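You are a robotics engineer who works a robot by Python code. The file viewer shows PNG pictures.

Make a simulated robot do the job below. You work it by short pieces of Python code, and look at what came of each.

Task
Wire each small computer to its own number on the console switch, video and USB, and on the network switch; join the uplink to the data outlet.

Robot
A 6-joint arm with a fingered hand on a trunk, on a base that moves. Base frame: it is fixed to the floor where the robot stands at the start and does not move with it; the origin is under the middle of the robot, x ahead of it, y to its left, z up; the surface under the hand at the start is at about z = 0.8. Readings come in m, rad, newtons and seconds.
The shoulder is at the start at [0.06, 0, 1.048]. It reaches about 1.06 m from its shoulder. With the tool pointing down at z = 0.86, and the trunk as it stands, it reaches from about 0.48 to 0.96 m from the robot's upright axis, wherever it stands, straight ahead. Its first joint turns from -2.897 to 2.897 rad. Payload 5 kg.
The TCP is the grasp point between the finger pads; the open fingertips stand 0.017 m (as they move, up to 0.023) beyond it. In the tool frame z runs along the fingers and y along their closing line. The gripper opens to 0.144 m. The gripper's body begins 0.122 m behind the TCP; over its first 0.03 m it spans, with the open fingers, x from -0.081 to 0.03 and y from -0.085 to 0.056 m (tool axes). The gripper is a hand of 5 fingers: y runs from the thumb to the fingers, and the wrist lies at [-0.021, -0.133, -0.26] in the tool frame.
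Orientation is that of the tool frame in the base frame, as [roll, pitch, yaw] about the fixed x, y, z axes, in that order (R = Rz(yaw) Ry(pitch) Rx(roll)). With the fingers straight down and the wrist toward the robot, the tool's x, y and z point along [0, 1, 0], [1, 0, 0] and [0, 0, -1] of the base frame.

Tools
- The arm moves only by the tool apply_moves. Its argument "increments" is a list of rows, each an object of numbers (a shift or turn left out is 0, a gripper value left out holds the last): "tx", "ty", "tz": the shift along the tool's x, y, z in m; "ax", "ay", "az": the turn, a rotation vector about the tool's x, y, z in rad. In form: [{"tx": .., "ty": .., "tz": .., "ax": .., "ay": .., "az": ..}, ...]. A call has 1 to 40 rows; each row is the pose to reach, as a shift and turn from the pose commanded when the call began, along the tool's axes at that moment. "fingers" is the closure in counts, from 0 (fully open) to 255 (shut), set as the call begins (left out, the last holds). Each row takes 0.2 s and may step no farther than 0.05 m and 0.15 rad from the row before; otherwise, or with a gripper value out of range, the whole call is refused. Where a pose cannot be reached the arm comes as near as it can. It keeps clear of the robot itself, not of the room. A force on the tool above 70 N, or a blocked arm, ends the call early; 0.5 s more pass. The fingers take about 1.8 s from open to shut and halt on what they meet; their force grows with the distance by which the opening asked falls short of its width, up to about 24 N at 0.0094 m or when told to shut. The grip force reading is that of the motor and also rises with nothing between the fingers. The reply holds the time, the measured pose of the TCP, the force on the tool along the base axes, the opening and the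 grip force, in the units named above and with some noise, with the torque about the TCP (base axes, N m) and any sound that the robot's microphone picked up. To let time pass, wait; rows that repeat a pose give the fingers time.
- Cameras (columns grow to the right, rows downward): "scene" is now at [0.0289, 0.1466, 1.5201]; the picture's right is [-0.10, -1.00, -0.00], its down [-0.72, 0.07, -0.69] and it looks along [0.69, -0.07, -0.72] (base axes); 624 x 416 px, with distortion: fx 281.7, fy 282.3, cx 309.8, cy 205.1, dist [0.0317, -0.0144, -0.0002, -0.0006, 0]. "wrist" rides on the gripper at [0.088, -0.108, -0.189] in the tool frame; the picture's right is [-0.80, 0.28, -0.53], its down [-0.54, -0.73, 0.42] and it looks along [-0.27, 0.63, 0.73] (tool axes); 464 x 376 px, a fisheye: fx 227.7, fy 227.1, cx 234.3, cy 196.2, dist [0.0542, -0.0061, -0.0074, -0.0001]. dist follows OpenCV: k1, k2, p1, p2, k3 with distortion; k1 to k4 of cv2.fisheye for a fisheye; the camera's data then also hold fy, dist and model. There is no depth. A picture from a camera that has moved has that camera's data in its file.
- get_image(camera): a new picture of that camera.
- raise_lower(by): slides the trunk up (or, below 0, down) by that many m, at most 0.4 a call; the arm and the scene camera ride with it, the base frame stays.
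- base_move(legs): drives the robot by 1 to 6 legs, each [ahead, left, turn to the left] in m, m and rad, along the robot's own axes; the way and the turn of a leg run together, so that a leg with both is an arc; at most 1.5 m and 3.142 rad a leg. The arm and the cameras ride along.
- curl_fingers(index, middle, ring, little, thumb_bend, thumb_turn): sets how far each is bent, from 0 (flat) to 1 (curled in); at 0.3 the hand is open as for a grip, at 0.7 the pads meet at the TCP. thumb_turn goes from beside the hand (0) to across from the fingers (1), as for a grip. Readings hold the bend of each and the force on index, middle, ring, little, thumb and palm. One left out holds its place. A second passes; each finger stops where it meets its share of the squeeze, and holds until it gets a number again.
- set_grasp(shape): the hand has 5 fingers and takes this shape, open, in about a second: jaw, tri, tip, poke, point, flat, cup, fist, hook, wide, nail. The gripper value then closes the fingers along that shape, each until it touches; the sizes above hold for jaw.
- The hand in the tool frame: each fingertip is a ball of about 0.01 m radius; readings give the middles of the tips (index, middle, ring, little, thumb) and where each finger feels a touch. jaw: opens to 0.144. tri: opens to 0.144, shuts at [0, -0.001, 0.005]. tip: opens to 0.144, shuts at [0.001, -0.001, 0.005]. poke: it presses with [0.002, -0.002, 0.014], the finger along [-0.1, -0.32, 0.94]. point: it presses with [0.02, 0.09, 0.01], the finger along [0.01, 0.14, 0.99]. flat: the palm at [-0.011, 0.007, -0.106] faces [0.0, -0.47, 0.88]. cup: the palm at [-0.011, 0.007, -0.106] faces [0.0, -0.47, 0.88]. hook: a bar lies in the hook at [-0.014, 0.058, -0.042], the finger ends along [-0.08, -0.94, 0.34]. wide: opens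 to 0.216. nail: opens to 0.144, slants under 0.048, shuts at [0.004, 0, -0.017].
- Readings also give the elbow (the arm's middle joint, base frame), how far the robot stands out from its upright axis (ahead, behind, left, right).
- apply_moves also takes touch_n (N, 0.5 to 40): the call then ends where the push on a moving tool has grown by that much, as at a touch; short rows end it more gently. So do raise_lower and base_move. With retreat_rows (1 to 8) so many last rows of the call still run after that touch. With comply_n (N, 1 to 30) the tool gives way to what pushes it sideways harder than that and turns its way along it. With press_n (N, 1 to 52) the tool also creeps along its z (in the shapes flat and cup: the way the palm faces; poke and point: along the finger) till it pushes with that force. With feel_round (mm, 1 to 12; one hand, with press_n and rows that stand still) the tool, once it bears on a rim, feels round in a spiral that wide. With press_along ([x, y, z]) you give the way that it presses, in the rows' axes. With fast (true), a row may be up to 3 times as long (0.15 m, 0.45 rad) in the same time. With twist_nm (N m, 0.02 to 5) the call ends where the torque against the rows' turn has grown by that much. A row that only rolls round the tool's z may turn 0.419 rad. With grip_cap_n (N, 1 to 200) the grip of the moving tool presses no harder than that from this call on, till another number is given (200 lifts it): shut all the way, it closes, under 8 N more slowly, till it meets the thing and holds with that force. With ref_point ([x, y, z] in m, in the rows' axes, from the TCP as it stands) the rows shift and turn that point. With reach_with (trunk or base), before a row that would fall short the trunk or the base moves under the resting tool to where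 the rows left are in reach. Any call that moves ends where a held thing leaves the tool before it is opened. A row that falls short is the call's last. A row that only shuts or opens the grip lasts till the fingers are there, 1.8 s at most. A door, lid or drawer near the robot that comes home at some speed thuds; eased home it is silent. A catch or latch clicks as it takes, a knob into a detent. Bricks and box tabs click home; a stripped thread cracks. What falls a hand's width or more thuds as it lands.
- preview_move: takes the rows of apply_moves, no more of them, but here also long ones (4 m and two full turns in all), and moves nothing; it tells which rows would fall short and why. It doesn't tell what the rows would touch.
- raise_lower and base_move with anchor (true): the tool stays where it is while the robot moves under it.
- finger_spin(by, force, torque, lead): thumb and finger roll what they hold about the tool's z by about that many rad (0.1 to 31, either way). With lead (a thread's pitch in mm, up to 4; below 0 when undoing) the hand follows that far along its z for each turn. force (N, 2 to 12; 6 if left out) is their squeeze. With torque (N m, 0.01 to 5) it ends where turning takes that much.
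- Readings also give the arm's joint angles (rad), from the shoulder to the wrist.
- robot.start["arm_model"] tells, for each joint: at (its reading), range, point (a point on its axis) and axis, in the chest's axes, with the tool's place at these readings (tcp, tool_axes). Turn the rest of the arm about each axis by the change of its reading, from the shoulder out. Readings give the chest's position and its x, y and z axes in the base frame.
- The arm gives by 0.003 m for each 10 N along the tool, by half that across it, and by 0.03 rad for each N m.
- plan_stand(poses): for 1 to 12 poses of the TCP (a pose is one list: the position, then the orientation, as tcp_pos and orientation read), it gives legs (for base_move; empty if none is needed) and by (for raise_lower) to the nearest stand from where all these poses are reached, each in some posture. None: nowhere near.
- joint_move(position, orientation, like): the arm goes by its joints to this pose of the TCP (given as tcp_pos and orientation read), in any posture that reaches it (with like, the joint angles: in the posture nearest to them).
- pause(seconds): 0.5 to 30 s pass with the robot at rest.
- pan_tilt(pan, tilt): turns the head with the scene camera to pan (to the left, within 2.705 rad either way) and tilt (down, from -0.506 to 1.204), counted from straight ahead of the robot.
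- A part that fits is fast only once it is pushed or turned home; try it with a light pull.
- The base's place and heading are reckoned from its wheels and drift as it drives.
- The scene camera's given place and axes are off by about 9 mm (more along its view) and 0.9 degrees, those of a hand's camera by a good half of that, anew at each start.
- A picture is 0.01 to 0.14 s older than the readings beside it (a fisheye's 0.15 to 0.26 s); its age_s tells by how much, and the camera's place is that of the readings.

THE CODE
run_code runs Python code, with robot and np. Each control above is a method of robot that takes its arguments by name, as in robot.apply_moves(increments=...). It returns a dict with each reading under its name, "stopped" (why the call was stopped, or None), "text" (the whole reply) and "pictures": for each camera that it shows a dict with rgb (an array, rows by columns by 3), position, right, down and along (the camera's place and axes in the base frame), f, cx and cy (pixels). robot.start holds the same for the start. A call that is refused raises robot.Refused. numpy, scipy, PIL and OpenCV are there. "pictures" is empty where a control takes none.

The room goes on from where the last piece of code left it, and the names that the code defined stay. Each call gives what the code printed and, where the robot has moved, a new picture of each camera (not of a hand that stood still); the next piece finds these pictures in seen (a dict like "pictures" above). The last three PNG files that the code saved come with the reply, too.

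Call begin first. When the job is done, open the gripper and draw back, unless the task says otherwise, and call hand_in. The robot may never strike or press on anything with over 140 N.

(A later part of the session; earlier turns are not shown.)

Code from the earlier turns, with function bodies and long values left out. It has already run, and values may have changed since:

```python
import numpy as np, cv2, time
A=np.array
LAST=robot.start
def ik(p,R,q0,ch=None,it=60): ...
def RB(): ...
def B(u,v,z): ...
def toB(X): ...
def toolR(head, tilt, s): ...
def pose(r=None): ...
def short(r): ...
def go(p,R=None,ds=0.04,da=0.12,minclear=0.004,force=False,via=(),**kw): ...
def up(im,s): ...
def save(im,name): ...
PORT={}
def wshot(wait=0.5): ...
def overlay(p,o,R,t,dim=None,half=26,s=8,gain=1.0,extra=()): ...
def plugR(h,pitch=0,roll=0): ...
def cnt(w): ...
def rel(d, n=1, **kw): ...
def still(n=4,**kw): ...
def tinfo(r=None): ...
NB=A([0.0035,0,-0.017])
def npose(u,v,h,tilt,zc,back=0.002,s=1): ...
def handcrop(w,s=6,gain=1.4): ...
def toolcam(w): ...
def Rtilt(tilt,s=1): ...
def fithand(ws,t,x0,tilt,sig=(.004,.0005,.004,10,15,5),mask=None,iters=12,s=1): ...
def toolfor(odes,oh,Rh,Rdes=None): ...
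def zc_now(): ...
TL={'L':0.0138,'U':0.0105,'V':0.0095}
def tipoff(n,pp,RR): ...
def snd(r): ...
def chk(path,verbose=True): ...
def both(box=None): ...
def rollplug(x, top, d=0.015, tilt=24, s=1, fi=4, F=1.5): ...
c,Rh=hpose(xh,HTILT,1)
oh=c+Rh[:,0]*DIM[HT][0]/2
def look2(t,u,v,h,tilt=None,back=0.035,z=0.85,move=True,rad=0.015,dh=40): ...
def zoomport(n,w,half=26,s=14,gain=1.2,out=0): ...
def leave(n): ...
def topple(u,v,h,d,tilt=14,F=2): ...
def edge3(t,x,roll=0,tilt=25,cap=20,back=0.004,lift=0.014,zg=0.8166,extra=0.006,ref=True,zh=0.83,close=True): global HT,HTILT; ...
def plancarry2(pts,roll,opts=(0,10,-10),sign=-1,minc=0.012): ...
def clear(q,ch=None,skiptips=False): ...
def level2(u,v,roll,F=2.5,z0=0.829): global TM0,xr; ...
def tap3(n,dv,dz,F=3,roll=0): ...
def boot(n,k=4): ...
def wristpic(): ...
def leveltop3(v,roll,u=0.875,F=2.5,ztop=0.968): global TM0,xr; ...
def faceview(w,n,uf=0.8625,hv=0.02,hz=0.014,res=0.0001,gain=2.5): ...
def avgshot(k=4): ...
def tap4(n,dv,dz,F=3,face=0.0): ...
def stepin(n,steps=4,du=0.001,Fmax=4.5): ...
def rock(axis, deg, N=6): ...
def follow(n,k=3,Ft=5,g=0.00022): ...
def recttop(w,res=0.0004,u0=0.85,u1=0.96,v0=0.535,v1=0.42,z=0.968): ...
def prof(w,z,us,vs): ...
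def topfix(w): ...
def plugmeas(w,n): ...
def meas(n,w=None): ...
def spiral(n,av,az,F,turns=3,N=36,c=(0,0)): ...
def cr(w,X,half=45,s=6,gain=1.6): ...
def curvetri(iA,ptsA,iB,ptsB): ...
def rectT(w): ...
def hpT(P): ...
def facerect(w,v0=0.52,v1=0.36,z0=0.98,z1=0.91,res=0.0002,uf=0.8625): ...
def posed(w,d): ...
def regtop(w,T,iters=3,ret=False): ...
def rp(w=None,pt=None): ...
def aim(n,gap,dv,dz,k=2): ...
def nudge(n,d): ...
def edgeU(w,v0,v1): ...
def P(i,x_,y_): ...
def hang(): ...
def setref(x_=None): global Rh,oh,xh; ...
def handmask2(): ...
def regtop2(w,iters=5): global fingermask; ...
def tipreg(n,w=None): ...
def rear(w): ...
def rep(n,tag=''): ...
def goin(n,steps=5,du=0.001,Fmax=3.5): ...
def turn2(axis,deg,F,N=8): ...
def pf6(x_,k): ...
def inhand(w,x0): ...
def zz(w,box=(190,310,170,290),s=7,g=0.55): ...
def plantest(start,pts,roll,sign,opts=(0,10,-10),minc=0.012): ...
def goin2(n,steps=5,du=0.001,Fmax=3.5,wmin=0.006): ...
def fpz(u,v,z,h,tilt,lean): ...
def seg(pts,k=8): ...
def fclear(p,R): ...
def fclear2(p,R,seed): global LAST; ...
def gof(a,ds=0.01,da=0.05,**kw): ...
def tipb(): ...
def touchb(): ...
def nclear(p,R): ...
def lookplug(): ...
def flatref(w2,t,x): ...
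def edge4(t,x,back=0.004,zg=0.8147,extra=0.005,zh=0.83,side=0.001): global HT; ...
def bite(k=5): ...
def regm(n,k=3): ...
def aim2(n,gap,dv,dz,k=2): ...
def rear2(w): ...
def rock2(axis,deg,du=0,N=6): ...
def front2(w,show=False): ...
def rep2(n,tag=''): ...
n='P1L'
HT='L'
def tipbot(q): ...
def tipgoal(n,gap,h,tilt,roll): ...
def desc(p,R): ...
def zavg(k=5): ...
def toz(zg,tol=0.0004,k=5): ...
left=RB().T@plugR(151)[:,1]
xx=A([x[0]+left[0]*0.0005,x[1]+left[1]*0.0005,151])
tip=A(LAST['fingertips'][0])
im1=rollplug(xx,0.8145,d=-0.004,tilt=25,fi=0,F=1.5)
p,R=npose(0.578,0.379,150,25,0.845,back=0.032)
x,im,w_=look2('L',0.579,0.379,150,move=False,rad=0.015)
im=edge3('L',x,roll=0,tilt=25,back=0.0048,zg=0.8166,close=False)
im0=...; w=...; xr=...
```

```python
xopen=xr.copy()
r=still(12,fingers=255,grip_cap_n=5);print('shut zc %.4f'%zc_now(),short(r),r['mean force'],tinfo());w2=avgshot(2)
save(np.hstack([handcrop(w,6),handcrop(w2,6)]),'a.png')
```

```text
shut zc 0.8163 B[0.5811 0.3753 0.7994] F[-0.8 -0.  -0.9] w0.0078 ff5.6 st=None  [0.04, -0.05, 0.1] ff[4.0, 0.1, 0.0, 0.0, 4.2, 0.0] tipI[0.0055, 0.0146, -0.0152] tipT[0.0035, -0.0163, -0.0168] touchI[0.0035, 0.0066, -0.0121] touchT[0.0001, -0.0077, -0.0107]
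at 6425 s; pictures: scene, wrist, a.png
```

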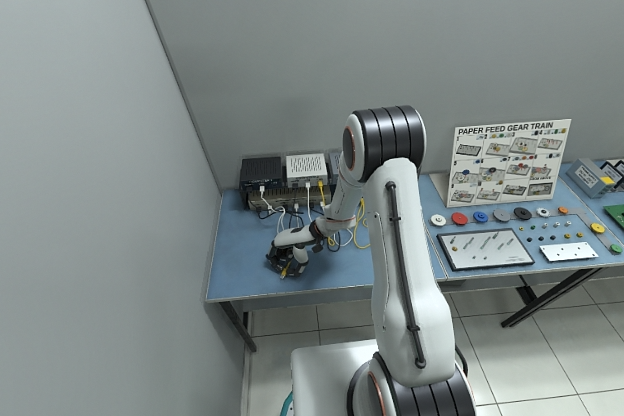

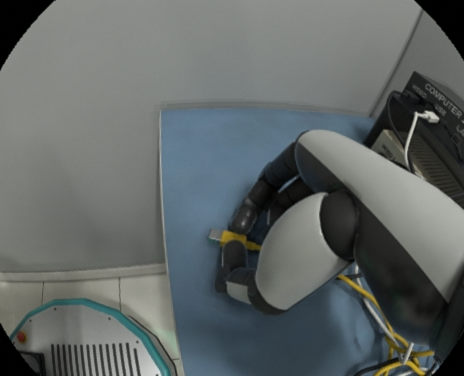

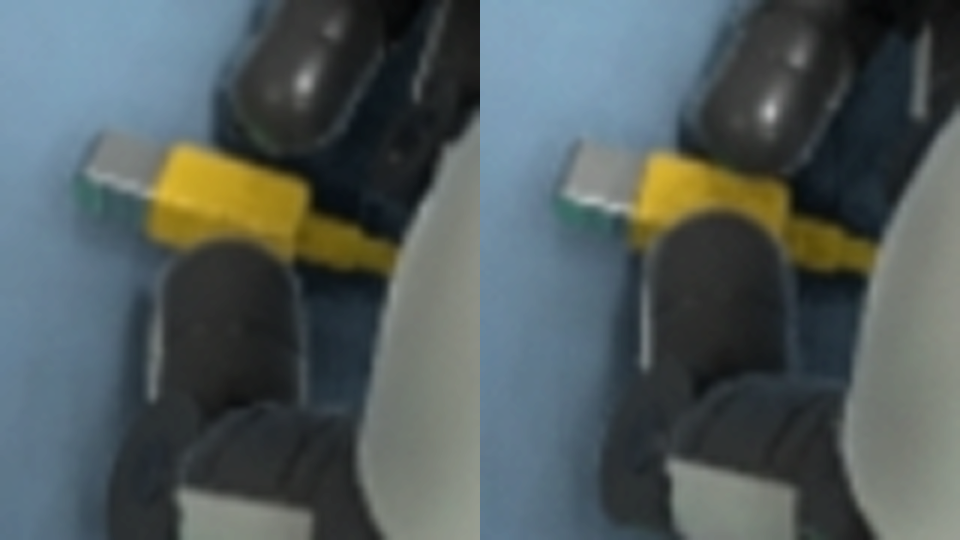

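```python
r=still(8,fingers=255,grip_cap_n=20);print('shut zc %.4f'%zc_now(),short(r),r['mean force'],tinfo());w2=avgshot(4)
ims=[]
for y0 in (0,6):
    x0=xopen.copy();x0[1]=-0.0008;x0[3]=y0
    xx,sd,(o_,R_)=fithand([w2],'L',x0,25,sig=(.002,.0007,.001,5,2,5));print(np.round(xx,4),np.round(sd,4));ims.append(overlay(toolcam(w2),o_,R_,'L',half=33,s=8,gain=1.4))
save(np.hstack([handcrop(w2,6)[:536]]+ims),'a.png')
```

```text
shut zc 0.8163 B[0.5811 0.3753 0.7994] F[-0.3  0.   1.3] w0.0060 ff20.1 st=None  [0.26, 0.11, 0.01] ff[17.5, 0.0, 0.0, 0.0, 17.1, 0.0] tipI[0.0059, 0.0128, -0.016] tipT[0.0035, -0.0163, -0.0168] touchI[-0.0005, 0.0073, -0.0091] touchT[-0.0013, -0.0078, -0.0079]
[ 0.0031 -0.0007 -0.0056  6.6962 -0.4321 -3.0753] [0.0003 0.0004 0.0007 1.0916 1.672  2.0092]
[ 0.0032 -0.0007 -0.0057  7.1511 -0.006  -3.0515] [0.0003 0.0004 0.0007 1.0876 1.6576 2.0637]
at 6429 s; pictures: scene, wrist, a.png
```

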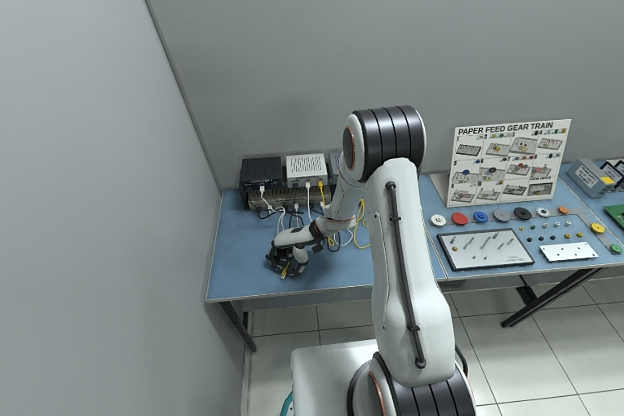

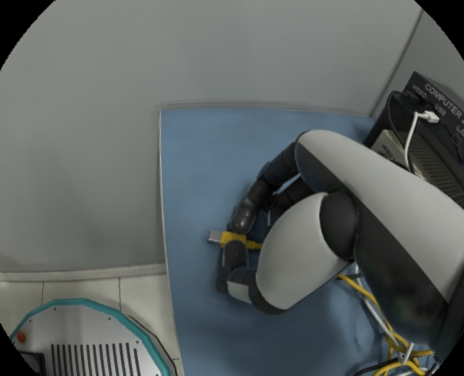

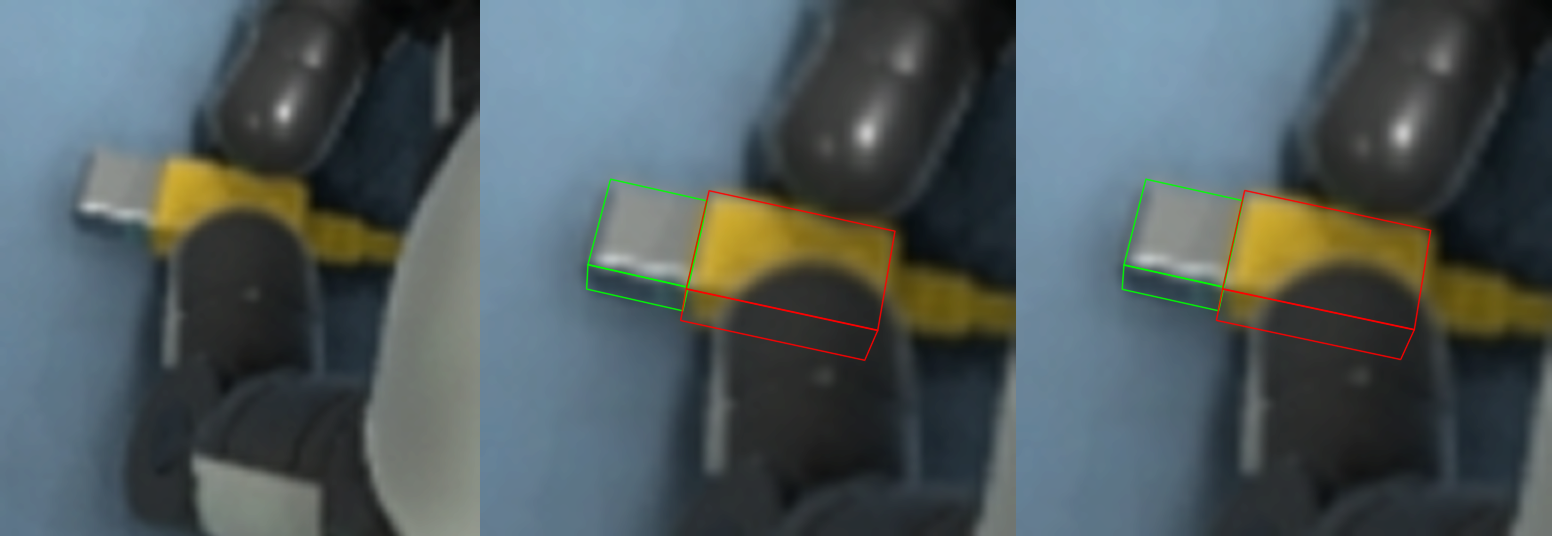

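```python
xr=xx.copy();setref(xr);XG=xx.copy();WG=w2
r=rel([0,0,0.02],n=5);r=still(3);print(short(r),r['mean force'],tinfo())
w3=avgshot(4);xx,sd,(o_,R_)=fithand([w3],'L',XG,25,sig=(.001,.0003,.0005,1.5,5,3));print(np.round(xx,4),np.round(sd,4))
save(np.hstack([handcrop(WG,6)[:536],handcrop(w3,6)[:536],overlay(toolcam(w3),o_,R_,'L',half=33,s=8,gain=1.4)]),'a.png')
pts=[(0.60,0.378,0.875,135),(0.66,0.372,0.91,108),(0.725,0.368,0.935,78),(0.77,0.38,0.955,40),(0.795,0.388,0.96,8),(0.805,0.39,0.955,-7)]
path=plancarry2(pts,0)
if path: print(chk(path[:4]));print([desc(*a) for a in path])
```

```text
B[0.5809 0.3752 0.8176] F[-0.2  0.3  0.7] w0.0059 ff19.5 st=None  [0.05, 0.39, 0.35] ff[17.4, 0.0, 0.1, 0.0, 17.3, 0.1] tipI[0.0048, 0.0135, -0.0144] tipT[0.0035, -0.0163, -0.0168] touchI[-0.0004, 0.0072, -0.0086] touchT[-0.0011, -0.0088, -0.0084]
[ 0.0032 -0.0006 -0.0057  7.3545 -0.3476 -4.0567] [0.0003 0.0002 0.0004 1.1406 2.2409 1.981 ]
plan 0.81 [-0.61  0.84  0.    1.4   2.78 -1.48  0.14]
True [-0.5   0.48  0.    2.03  1.87 -0.66 -0.17] (0.06392455559297769, 'rack', 0) 0.35 every row is in reach

True
[(array([0.6  , 0.378, 0.875]), 135, array([-0.3 ,  0.3 , -0.91])), (array([0.66 , 0.372, 0.91 ]), 108, array([-0.13,  0.4 , -0.91])), (array([0.725, 0.368, 0.935]), 78, array([ 0.09,  0.41, -0.91])), (array([0.77 , 0.38 , 0.955]), 40, array([ 0.32,  0.27, -0.91])), (array([0.795, 0.388, 0.96 ]), 8, array([ 0.42,  0.06, -0.91])), (array([0.805, 0.39 , 0.955]), -7, array([ 0.42, -0.05, -0.91]))]
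at 6433 s; pictures: scene, wrist, a.png
```

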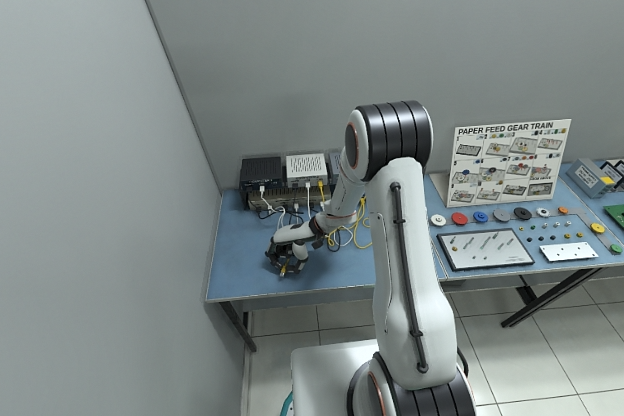

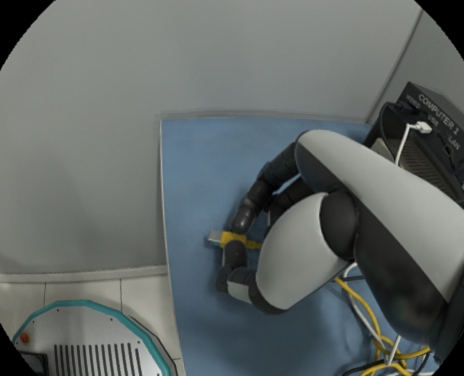

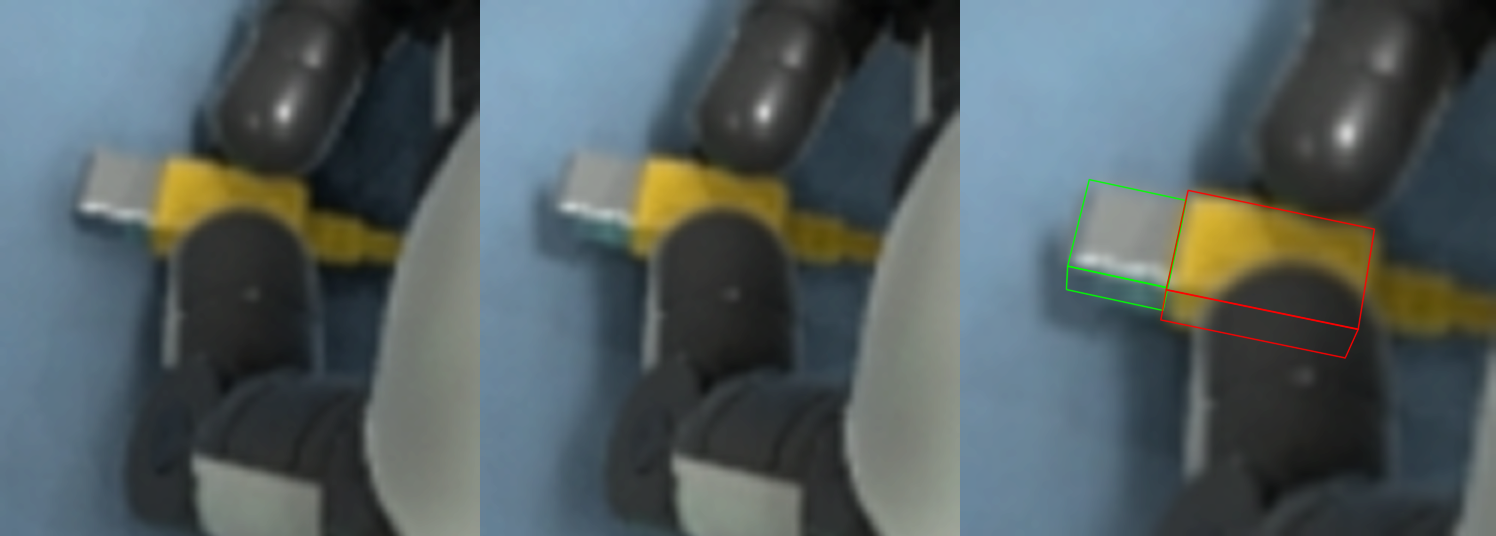

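```python
ims=[]
for k,(p,R) in enumerate(path):
    r=go(p,R,ds=0.012,da=0.06,minclear=0.0);r=still(3);print(k,short(r),np.round(toB(A(r['mean force'])),1),tinfo(),snd(r));ims.append(handcrop(wshot(0.3),4))
    if r['stopped'] or r['finger forces'][0]<8 or np.linalg.norm(r['mean force'])>1.6: print('stop');break
save(np.hstack(ims),'a.png')
```

```text
0 B[0.5968 0.3803 0.8592] F[-0.2 -0.1 -0.3] w0.0059 ff20.0 st=None  [-0.1 -0.3 -0.2] ff[17.3, 0.0, 0.0, 0.0, 17.2, 0.0] tipI[0.0048, 0.0135, -0.0144] tipT[0.0035, -0.0163, -0.0168] touchI[-0.0002, 0.0075, -0.0091] touchT[-0.0026, -0.0079, -0.0082] []
1 B[0.6599 0.3771 0.8931] F[-0.1  0.6  0.9] w0.0059 ff19.9 st=None  [-0.2 -0.1 -0.5] ff[17.6, 0.0, 0.0, 0.0, 17.1, 0.0] tipI[0.0048, 0.0135, -0.0144] tipT[0.0024, -0.0153, -0.0167] touchI[0.0005, 0.0071, -0.0095] touchT[-0.0022, -0.0071, -0.0076] []
2 B[0.7247 0.3719 0.9183] F[ 0.3  0.6 -0.7] w0.0060 ff19.9 st=None  [ 0.2 -0.2 -0.2] ff[17.5, 0.0, 0.1, 0.0, 17.1, 0.0] tipI[0.0048, 0.0135, -0.0144] tipT[0.0024, -0.0153, -0.0167] touchI[-0.0005, 0.0072, -0.009] touchT[-0.0014, -0.0074, -0.0077] []
3 B[0.7723 0.3819 0.9379] F[ 0.3 -0.1 -0.8] w0.0057 ff20.5 st=None  [ 0.  -0.2 -0.5] ff[17.4, 0.0, 0.0, 0.0, 16.6, 0.0] tipI[0.0048, 0.0135, -0.0144] tipT[0.002, -0.015, -0.0165] touchI[0.0004, 0.0074, -0.0075] touchT[-0.0019, -0.0077, -0.0081] []
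4 B[0.8009 0.3886 0.9429] F[0.  0.2 0.5] w0.0057 ff20.0 st=None  [-0.3 -0.  -0.2] ff[17.8, 0.1, 0.1, 0.0, 16.8, 0.1] tipI[0.0048, 0.0135, -0.0144] tipT[0.0025, -0.0148, -0.0169] touchI[0.0, 0.0069, -0.0083] touchT[-0.0014, -0.0078, -0.0079] []
5 B[0.8083 0.3896 0.9384] F[-0.7 -0.5 -0.9] w0.0057 ff20.4 st=None  [ 0.3  0.  -0.1] ff[17.8, 0.1, 0.0, 0.0, 16.8, 0.1] tipI[0.0048, 0.0135, -0.0144] tipT[0.0034, -0.0152, -0.0168] touchI[0.0005, 0.0072, -0.0075] touchT[-0.0014, -0.0072, -0.0079] []
at 6453 s; pictures: scene, wrist, a.png
```

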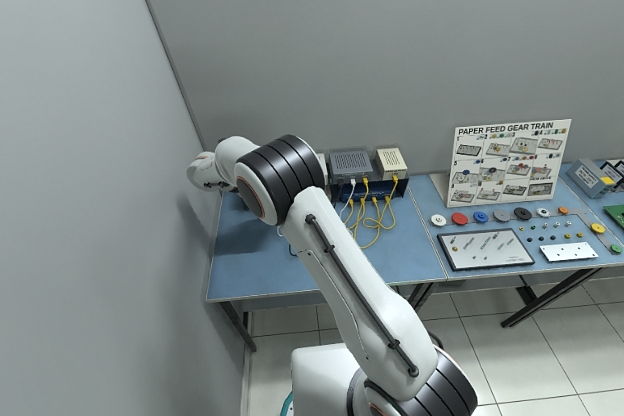

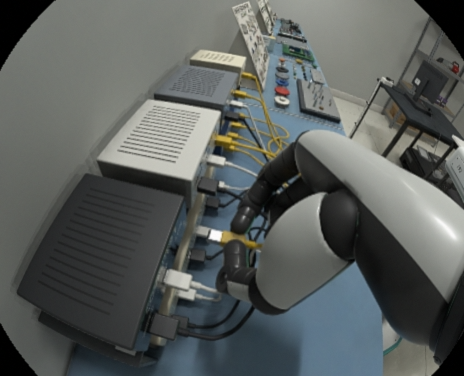

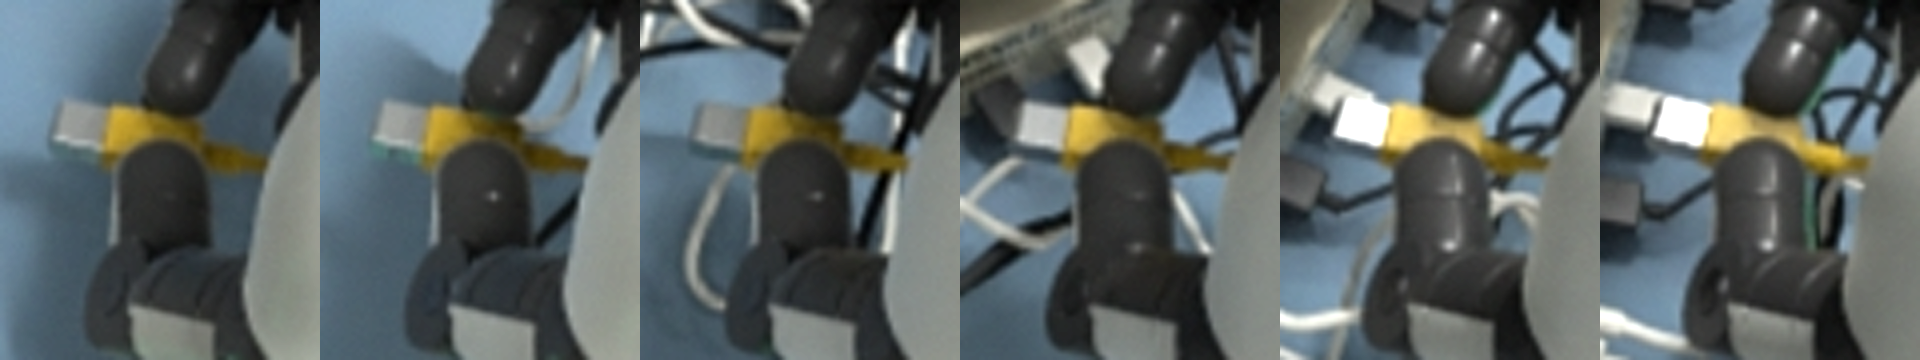

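```python
w4=avgshot(5)
for sig in [(.001,.0003,.0005,1.5,6,3),(.001,.0003,.0005,6,1,3),(.001,.0004,.0007,4,6,4)]:
    xx,sd,(o_,R_)=fithand([w4],'L',XG,25,sig=sig);print(np.round(xx,4),np.round(sd,4))
setref(XG)
save(np.hstack([overlay(toolcam(w3),oh,Rh,'L',half=33,s=9,gain=1.4),overlay(toolcam(w4),oh,Rh,'L',half=33,s=9,gain=1.1),overlay(toolcam(w4),o_,R_,'L',half=33,s=9,gain=1.1)]),'a.png')
xr=XG;print(bite())
```

```text
[ 0.0031 -0.0004 -0.006   7.0584  1.3995  3.8594] [0.0002 0.0002 0.0004 0.9322 1.7209 1.0635]
[ 0.0029 -0.0004 -0.0061  6.1434 -0.0319  3.5555] [0.0002 0.0002 0.0004 0.931  0.8916 1.0931]
[ 0.003  -0.0004 -0.0061  6.7215  0.2788  4.2232] [0.0002 0.0003 0.0005 1.1675 2.014  1.1547]
[[-5.4 -6.2 -0.4]
 [-4.9  6.9  0.4]]
at 6457 s; pictures: scene, wrist, a.png
```

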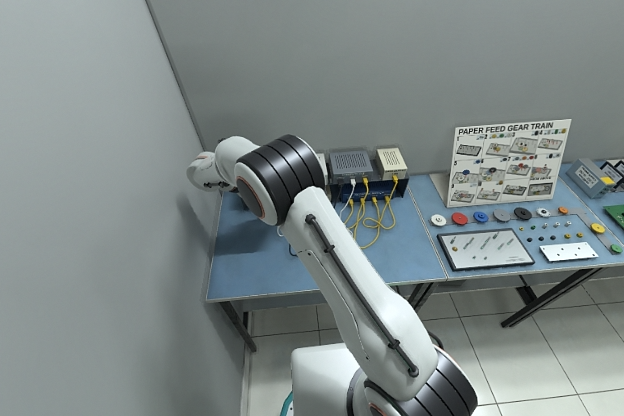

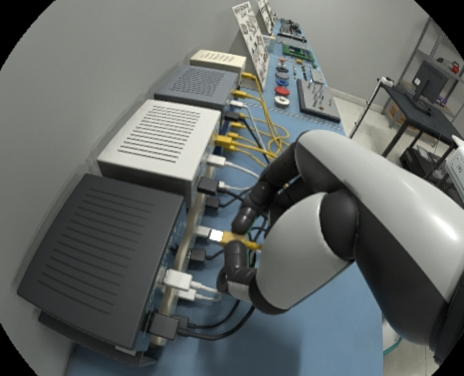

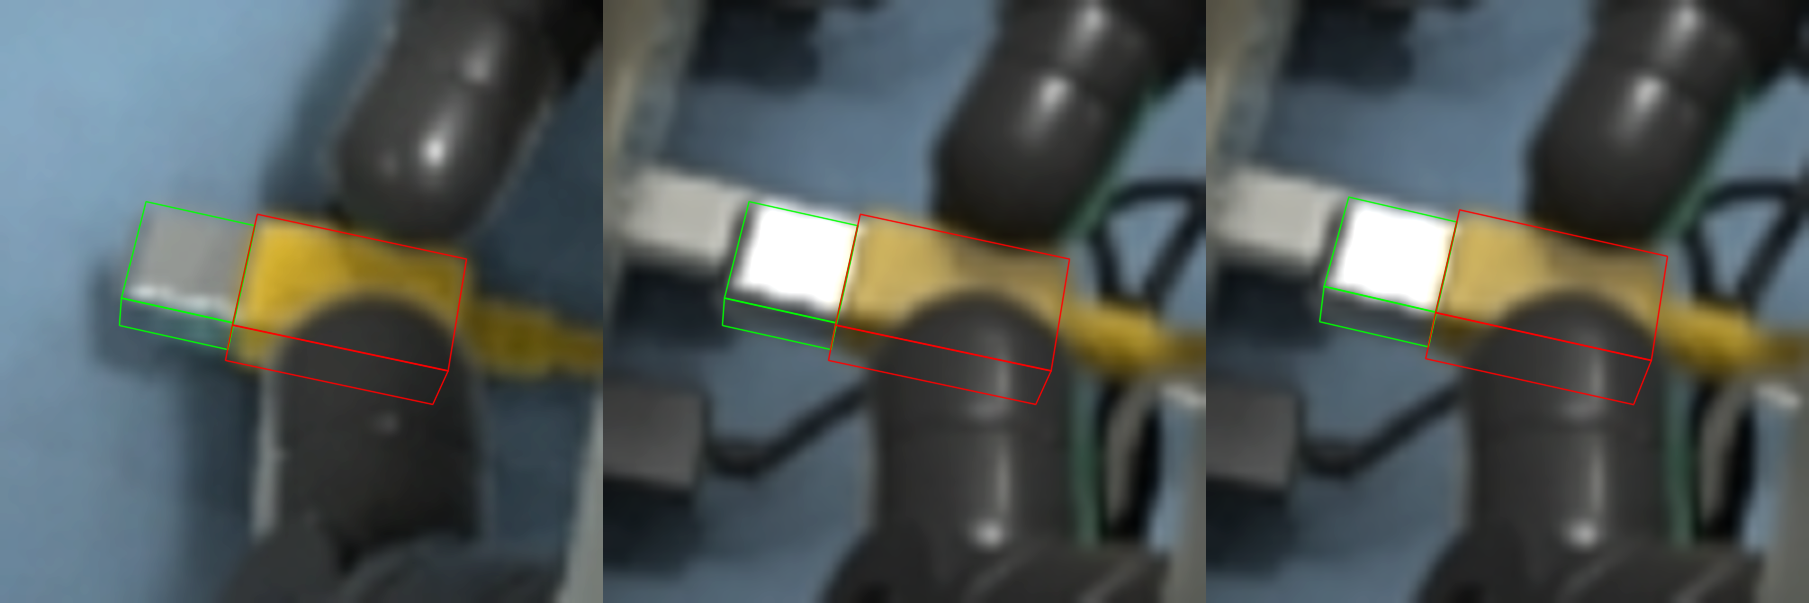

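```python
xr=A([0.0031,-0.0005,-0.0059,7,1,0.5]);setref(xr)
p,R=toolfor(PORT[n]+B(-TL[HT]-0.006,0,0),oh,Rh,plugR(0.5,0,1))
q,e=ik(p,R,A(LAST['joint angles']));print(np.round(q,2),e)
r=go(p+A([0,0,0.010]),R,ds=0.005,da=0.03,minclear=0.0);r=still(3);print(np.round(tipoff(n,*pose())*1000,1),np.round(toB(A(r['mean force'])),1))
for dz in (0.004,0.003,0.003):
    r=rel([0,0,-dz],n=2,touch_n=2);st=r['stopped'];r=still(4);F=toB(A(r['mean force']))
    print(np.round(tipoff(n,*pose())*1000,1),np.round(F,1),st,tinfo())
    if st or F[2]>0.8: break
d=aim2(n,2.5,0.3,-0.1,k=3)
w=avgshot(3);save(np.hstack([overlay(toolcam(w),oh,Rh,'L',half=60,s=7,gain=1.3),zoomport(n,w,half=60,s=7,out=0.0163)]),'a.png')
```

```text
[-0.58  0.9   0.    1.31  2.79 -1.48  0.09] 1.1945856741746133e-07
[-7.6  0.8 10.5] [-0.2 -0.3 -0.1]
[-5.2  0.   7. ] [-0.3 -0.1 -0.3] None ff[18.9, 0.0, 0.1, 0.0, 18.1, 0.0] tipI[0.004, 0.0132, -0.0148] tipT[0.0028, -0.0153, -0.0174] touchI[-0.002, 0.006, -0.0081] touchT[-0.0018, -0.0079, -0.0078]
[-6.3  0.4  3.9] [-0.2 -0.1 -0.1] None ff[19.2, 0.0, 0.0, 0.0, 18.2, 0.0] tipI[0.004, 0.0132, -0.0148] tipT[0.0028, -0.0153, -0.0174] touchI[-0.0012, 0.0073, -0.0085] touchT[-0.0021, -0.0073, -0.0089]
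[-5.  -0.3  1.4] [-0.1 -0.2 -0. ] None ff[19.0, 0.0, 0.1, 0.0, 18.4, 0.1] tipI[0.004, 0.0132, -0.0148] tipT[0.0028, -0.0153, -0.0174] touchI[-0.0012, 0.0074, -0.0076] touchT[-0.0027, -0.007, -0.0086]
aim [-2.6  0.7 -0.4] [-6.7  1.1  0.7] [-0.1 -0.3 -0.1] 0.0052 ff[18.5, 0.0, 0.0, 0.0, 17.7, 0.1] tipI[0.0038, 0.0139, -0.0144] tipT[0.0009, -0.0148, -0.0173] touchI[-0.0018, 0.0065, -0.0075] touchT[-0.0025, -0.0064, -0.0077]
at 6471 s; pictures: scene, wrist, a.png
```

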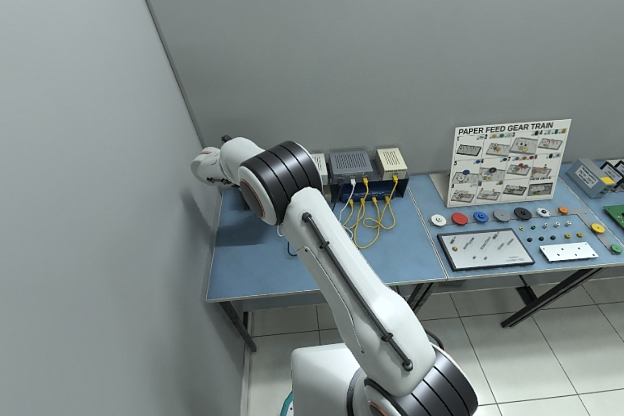

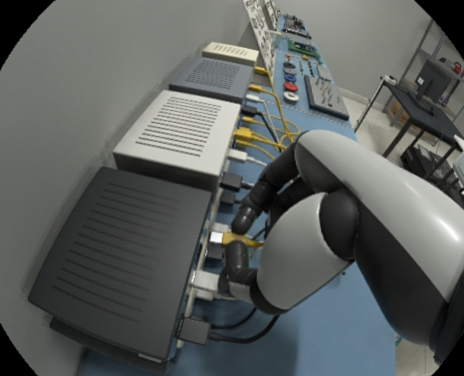

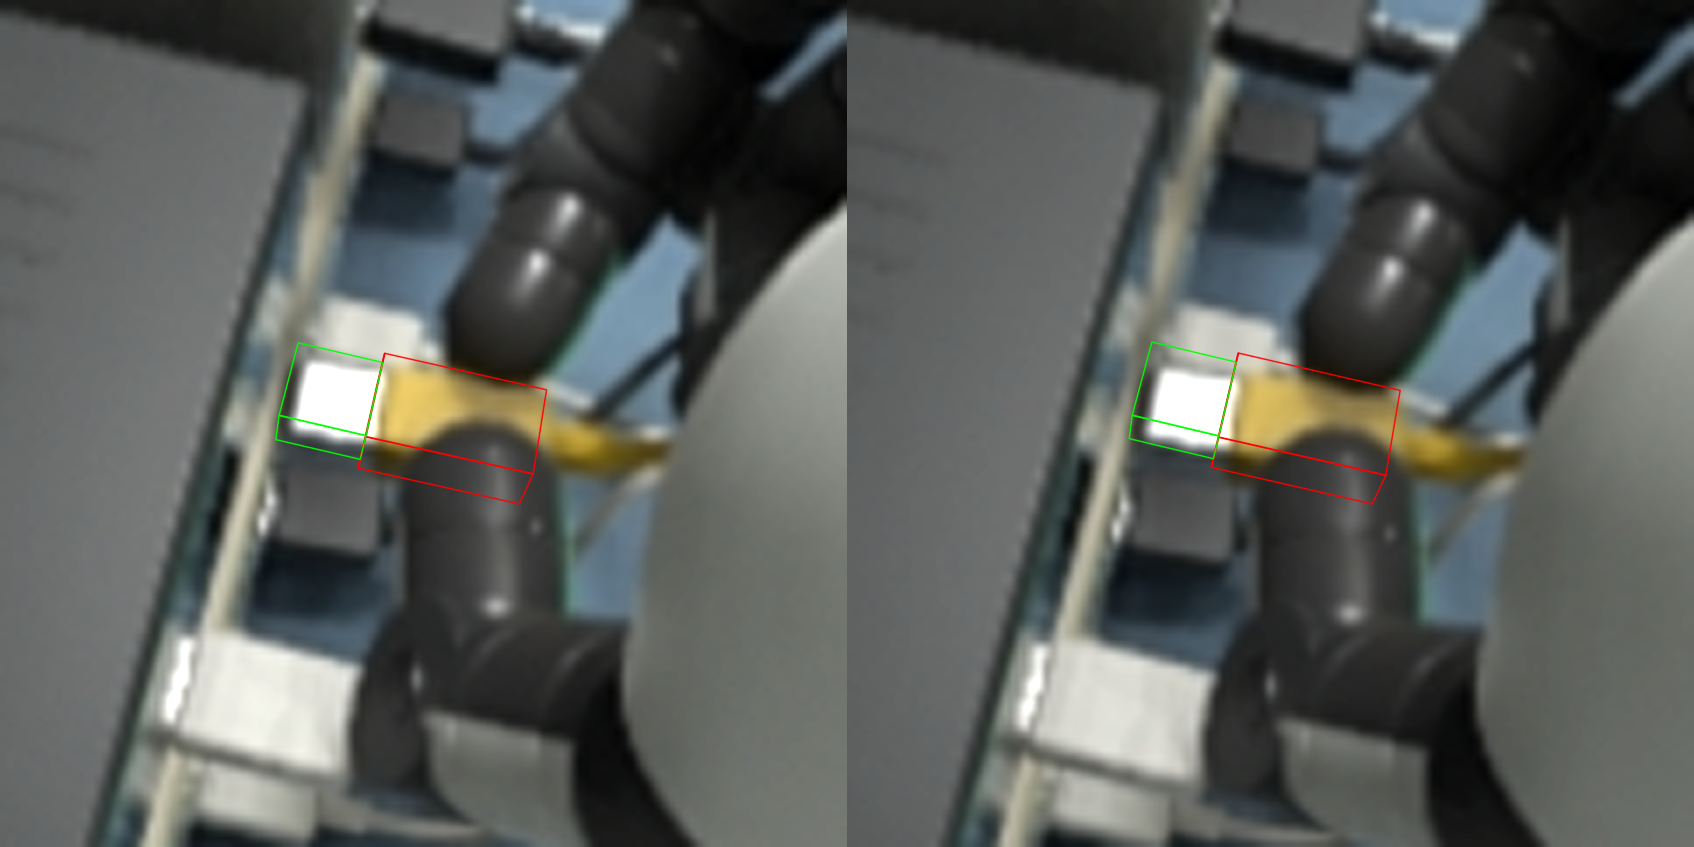

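```python
r=rel([-0.002,0,0],n=1);r=still(3);print(tinfo())
w4=avgshot(5)
for sig in [(.001,.0004,.0004,6,0.7,2),(.001,.0005,.0007,6,4,3)]:
    xx,sd,(o_,R_)=fithand([w4],'L',xr+A([-0.001,0,0,4,0,0]),25,sig=sig);print(np.round(xx,4),np.round(sd,4))
    if sig[4]<1: x1=xx.copy();im=overlay(toolcam(w4),o_,R_,'L',half=33,s=12,gain=1.1)
save(im,'a.png');print(bite())
for yaw in (0,2,4):
    setref(x1);p,R=toolfor(PORT[n]+B(-TL[HT]+0.005,0,0),oh,Rh,plugR(yaw,0,1));q,e=ik(p,R,A(LAST['joint angles']));print(yaw,np.round(q,2),e,clear(q))
```

```text
ff[18.4, 0.1, 0.1, 0.1, 17.5, 0.0] tipI[0.0038, 0.0139, -0.0144] tipT[0.0009, -0.0148, -0.0173] touchI[-0.0009, 0.007, -0.0079] touchT[-0.0017, -0.0074, -0.0083]
[ 0.0021 -0.0005 -0.0058 11.3367  0.7734  3.6201] [0.0002 0.0003 0.0003 0.9926 0.6703 1.4044]
[ 0.0014 -0.0004 -0.0055  8.9346 -4.5067  6.5208] [0.0002 0.0003 0.0005 1.0734 1.8441 1.3746]
[[-5.4 -6.8  0.6]
 [-4.7  6.8  0.2]]
0 [-0.59  1.01  0.    1.14  2.86 -1.65  0.17] 0.004673584344243637 (0.0009605141999480364, 'rack', 4)
2 [-0.59  0.99  0.    1.17  2.84 -1.61  0.15] 2.656461098447867e-07 (0.004691662913681515, 'rack', 4)
4 [-0.59  0.97  0.    1.21  2.8  -1.57  0.12] 8.037589385608446e-06 (0.006596144936540826, 'rack', 4)
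at 6477 s; pictures: scene, wrist, a.png
```

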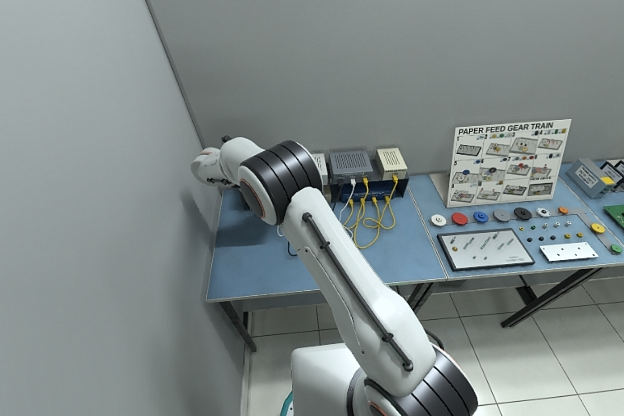

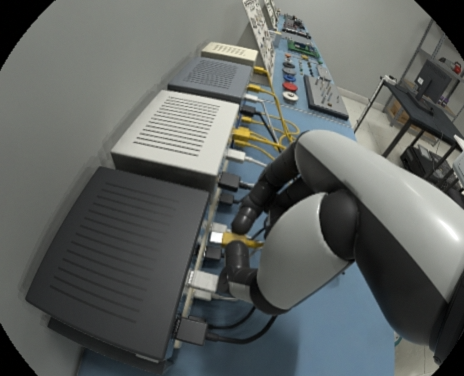

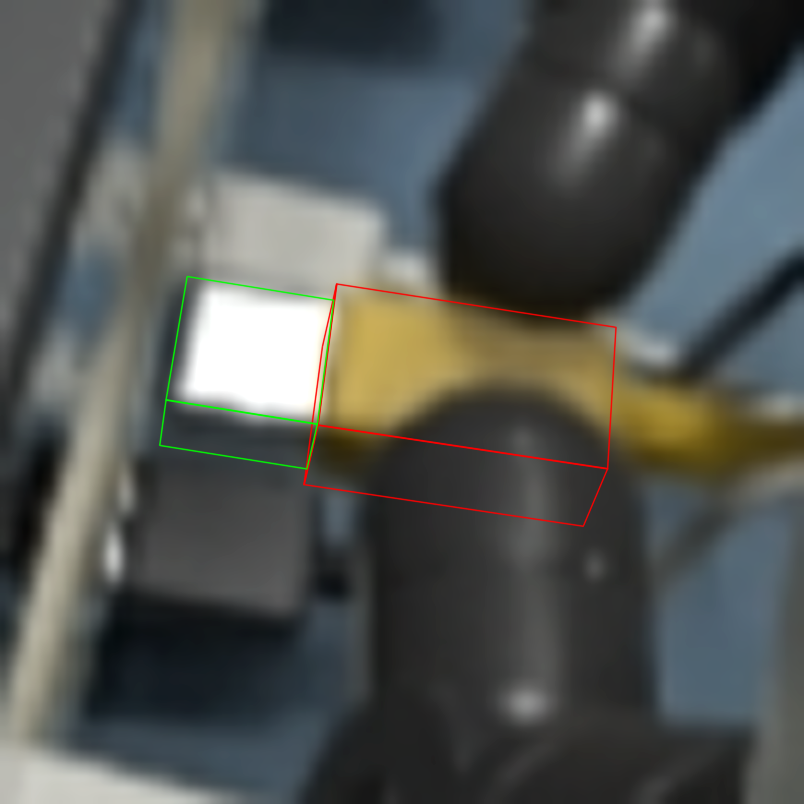

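```python
xr=x1.copy();xr[5]=2;xr[4]=0.5;setref(xr)
p,R=toolfor(PORT[n]+B(-TL[HT]-0.004,0,0),oh,Rh,plugR(3.5,0,1.5));pt=oh+Rh[:,0]*TL[HT];p=PORT[n]+B(-0.004,0,0)-R@pt
r=go(p,R,ds=0.002,da=0.01,minclear=0.0);r=still(3)
d=aim2(n,3,0.2,-0.1,k=4)
for k in range(9):
    d0=regm(n,2);e=np.clip((A([0,0.2,-0.1])-d0)*0.6,-0.6,0.6)/1000;e[0]=0.0009
    if d0[0]>-0.5: e[1:]*=0.5
    rel(e,n=2);still(4);d,F,w=rep2(n,'step %d'%k)
    if F[0]<-2.0: break
save(np.hstack([overlay(toolcam(w),oh,Rh,'L',half=60,s=7,gain=1.3),zoomport(n,w,half=60,s=7,out=TL['L']-d[0]/1000)]),'a.png')
```

```text
aim [-3.7 -0.5  0.2] [-8.1  0.7 -1. ] [-0.2 -0.1 -0.4] 0.0051 ff[18.9, 0.0, 0.0, 0.1, 18.2, 0.0] tipI[0.0044, 0.0122, -0.0151] tipT[0.0012, -0.0149, -0.0172] touchI[-0.0012, 0.0065, -0.0086] touchT[-0.002, -0.0066, -0.0075]
step 0 [-3.  -0.4 -0.4] rear -1.6 front 0.0 -> depth -4.6 -3.0 [-8.1  0.7 -1. ] [-0.5 -0.3 -0.5] tI 4.4 tT 1.2 0.0051 20.6 [18.9, 0.0, 0.0, 0.0, 18.2, 0.0]
step 1 [-2.   0.5 -0.7] rear -1.9 front 0.1 -> depth -3.9 -1.9 [-8.1  0.7 -1. ] [-0.  -0.3  0.1] tI 4.4 tT 1.2 0.0051 19.9 [18.9, 0.0, 0.0, 0.0, 18.2, 0.0]
step 2 [-1.3  0.5 -1. ] rear -2.0 front 4.5 -> depth -3.3 3.2 [-8.1  0.7 -1. ] [-0.5 -0.3 -0.4] tI 4.4 tT 1.2 0.0053 19.9 [18.8, 0.1, 0.1, 0.1, 18.0, 0.1]
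step 3 [-0.5 -0.5 -0.3] rear -1.8 front 4.4 -> depth -2.3 3.9 [-8.1  0.7 -1. ] [-0.2 -0.6 -0.5] tI 5.7 tT 1.2 0.0053 19.5 [18.7, 0.1, 0.1, 0.0, 17.9, 0.0]
step 4 [ 0.7 -0.3  0. ] rear -1.8 front -0.1 -> depth -1.1 0.6 [-8.1  0.7 -1. ] [-0.2  0.5 -0.6] tI 5.7 tT 1.4 0.0053 19.8 [18.6, 0.0, 0.0, 0.0, 18.5, 0.0]
step 5 [ 1.6  0.8 -0.3] rear -2.2 front 0.1 -> depth -0.6 1.7 [-8.1  0.7 -1. ] [-0.9  0.4 -0.9] tI 5.7 tT 1.7 0.0053 20.3 [18.6, 0.1, 0.0, 0.0, 18.3, 0.0]
step 6 [2.1 0.9 0.4] rear -2.2 front 0.2 -> depth -0.1 2.3 [-8.1  0.7 -1. ] [-2.1  0.1 -1. ] tI 5.7 tT 1.7 0.0053 20.0 [18.3, 0.0, 0.1, 0.0, 18.1, 0.0]
at 6516 s; pictures: scene, wrist, a.png
```

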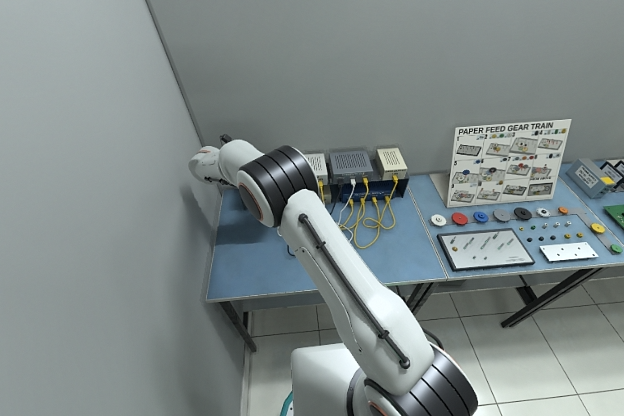

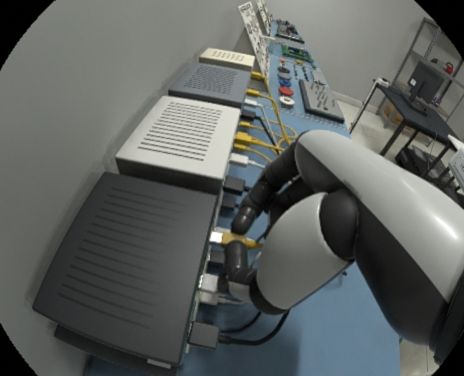

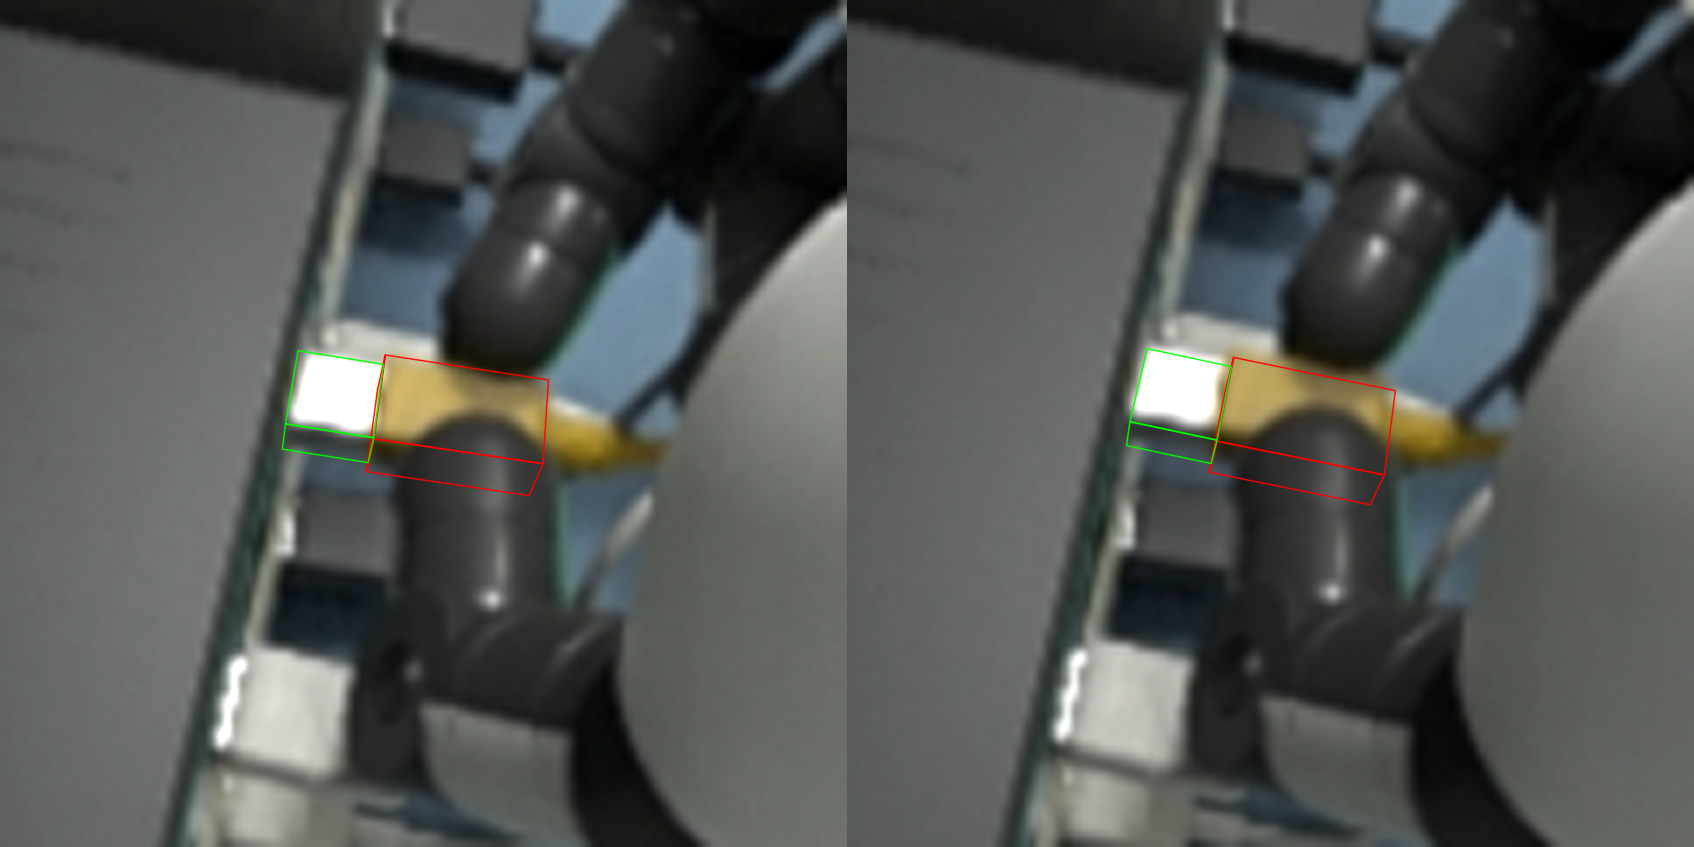

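```python
for k in range(4):
    e=A([0.0007,np.clip(F[1]*0.0003,-0.0005,0.0005),np.clip((F[2]+0.3)*0.0005,-0.0005,0.0005)])
    rel(e,n=2);still(4);d,F,w=rep2(n,'step %d %s'%(k,snd(LAST)))
    if F[0]<-4.0: break
save(np.hstack([overlay(toolcam(w),oh,Rh,'L',half=40,s=10,gain=1.3),zoomport(n,w,half=40,s=10,out=TL['L']-d[0]/1000)]),'a.png')
```

```text
step 0 [] [2.6 0.8 0.1] rear -2.7 front 0.2 -> depth -0.1 2.8 [-8.1  0.7 -1. ] [-2.5 -0.4 -0.7] tI 5.7 tT 1.7 0.0053 19.8 [18.6, 0.0, 0.0, 0.0, 18.0, 0.0]
step 1 [] [3.5 0.7 0.4] rear -3.7 front 0.2 -> depth -0.2 3.7 [-8.1  0.7 -1. ] [-4.7 -0.4 -1.1] tI 5.7 tT 1.7 0.0053 20.2 [18.5, 0.1, 0.1, 0.0, 17.6, 0.1]
at 6520 s; pictures: scene, wrist, a.png
```

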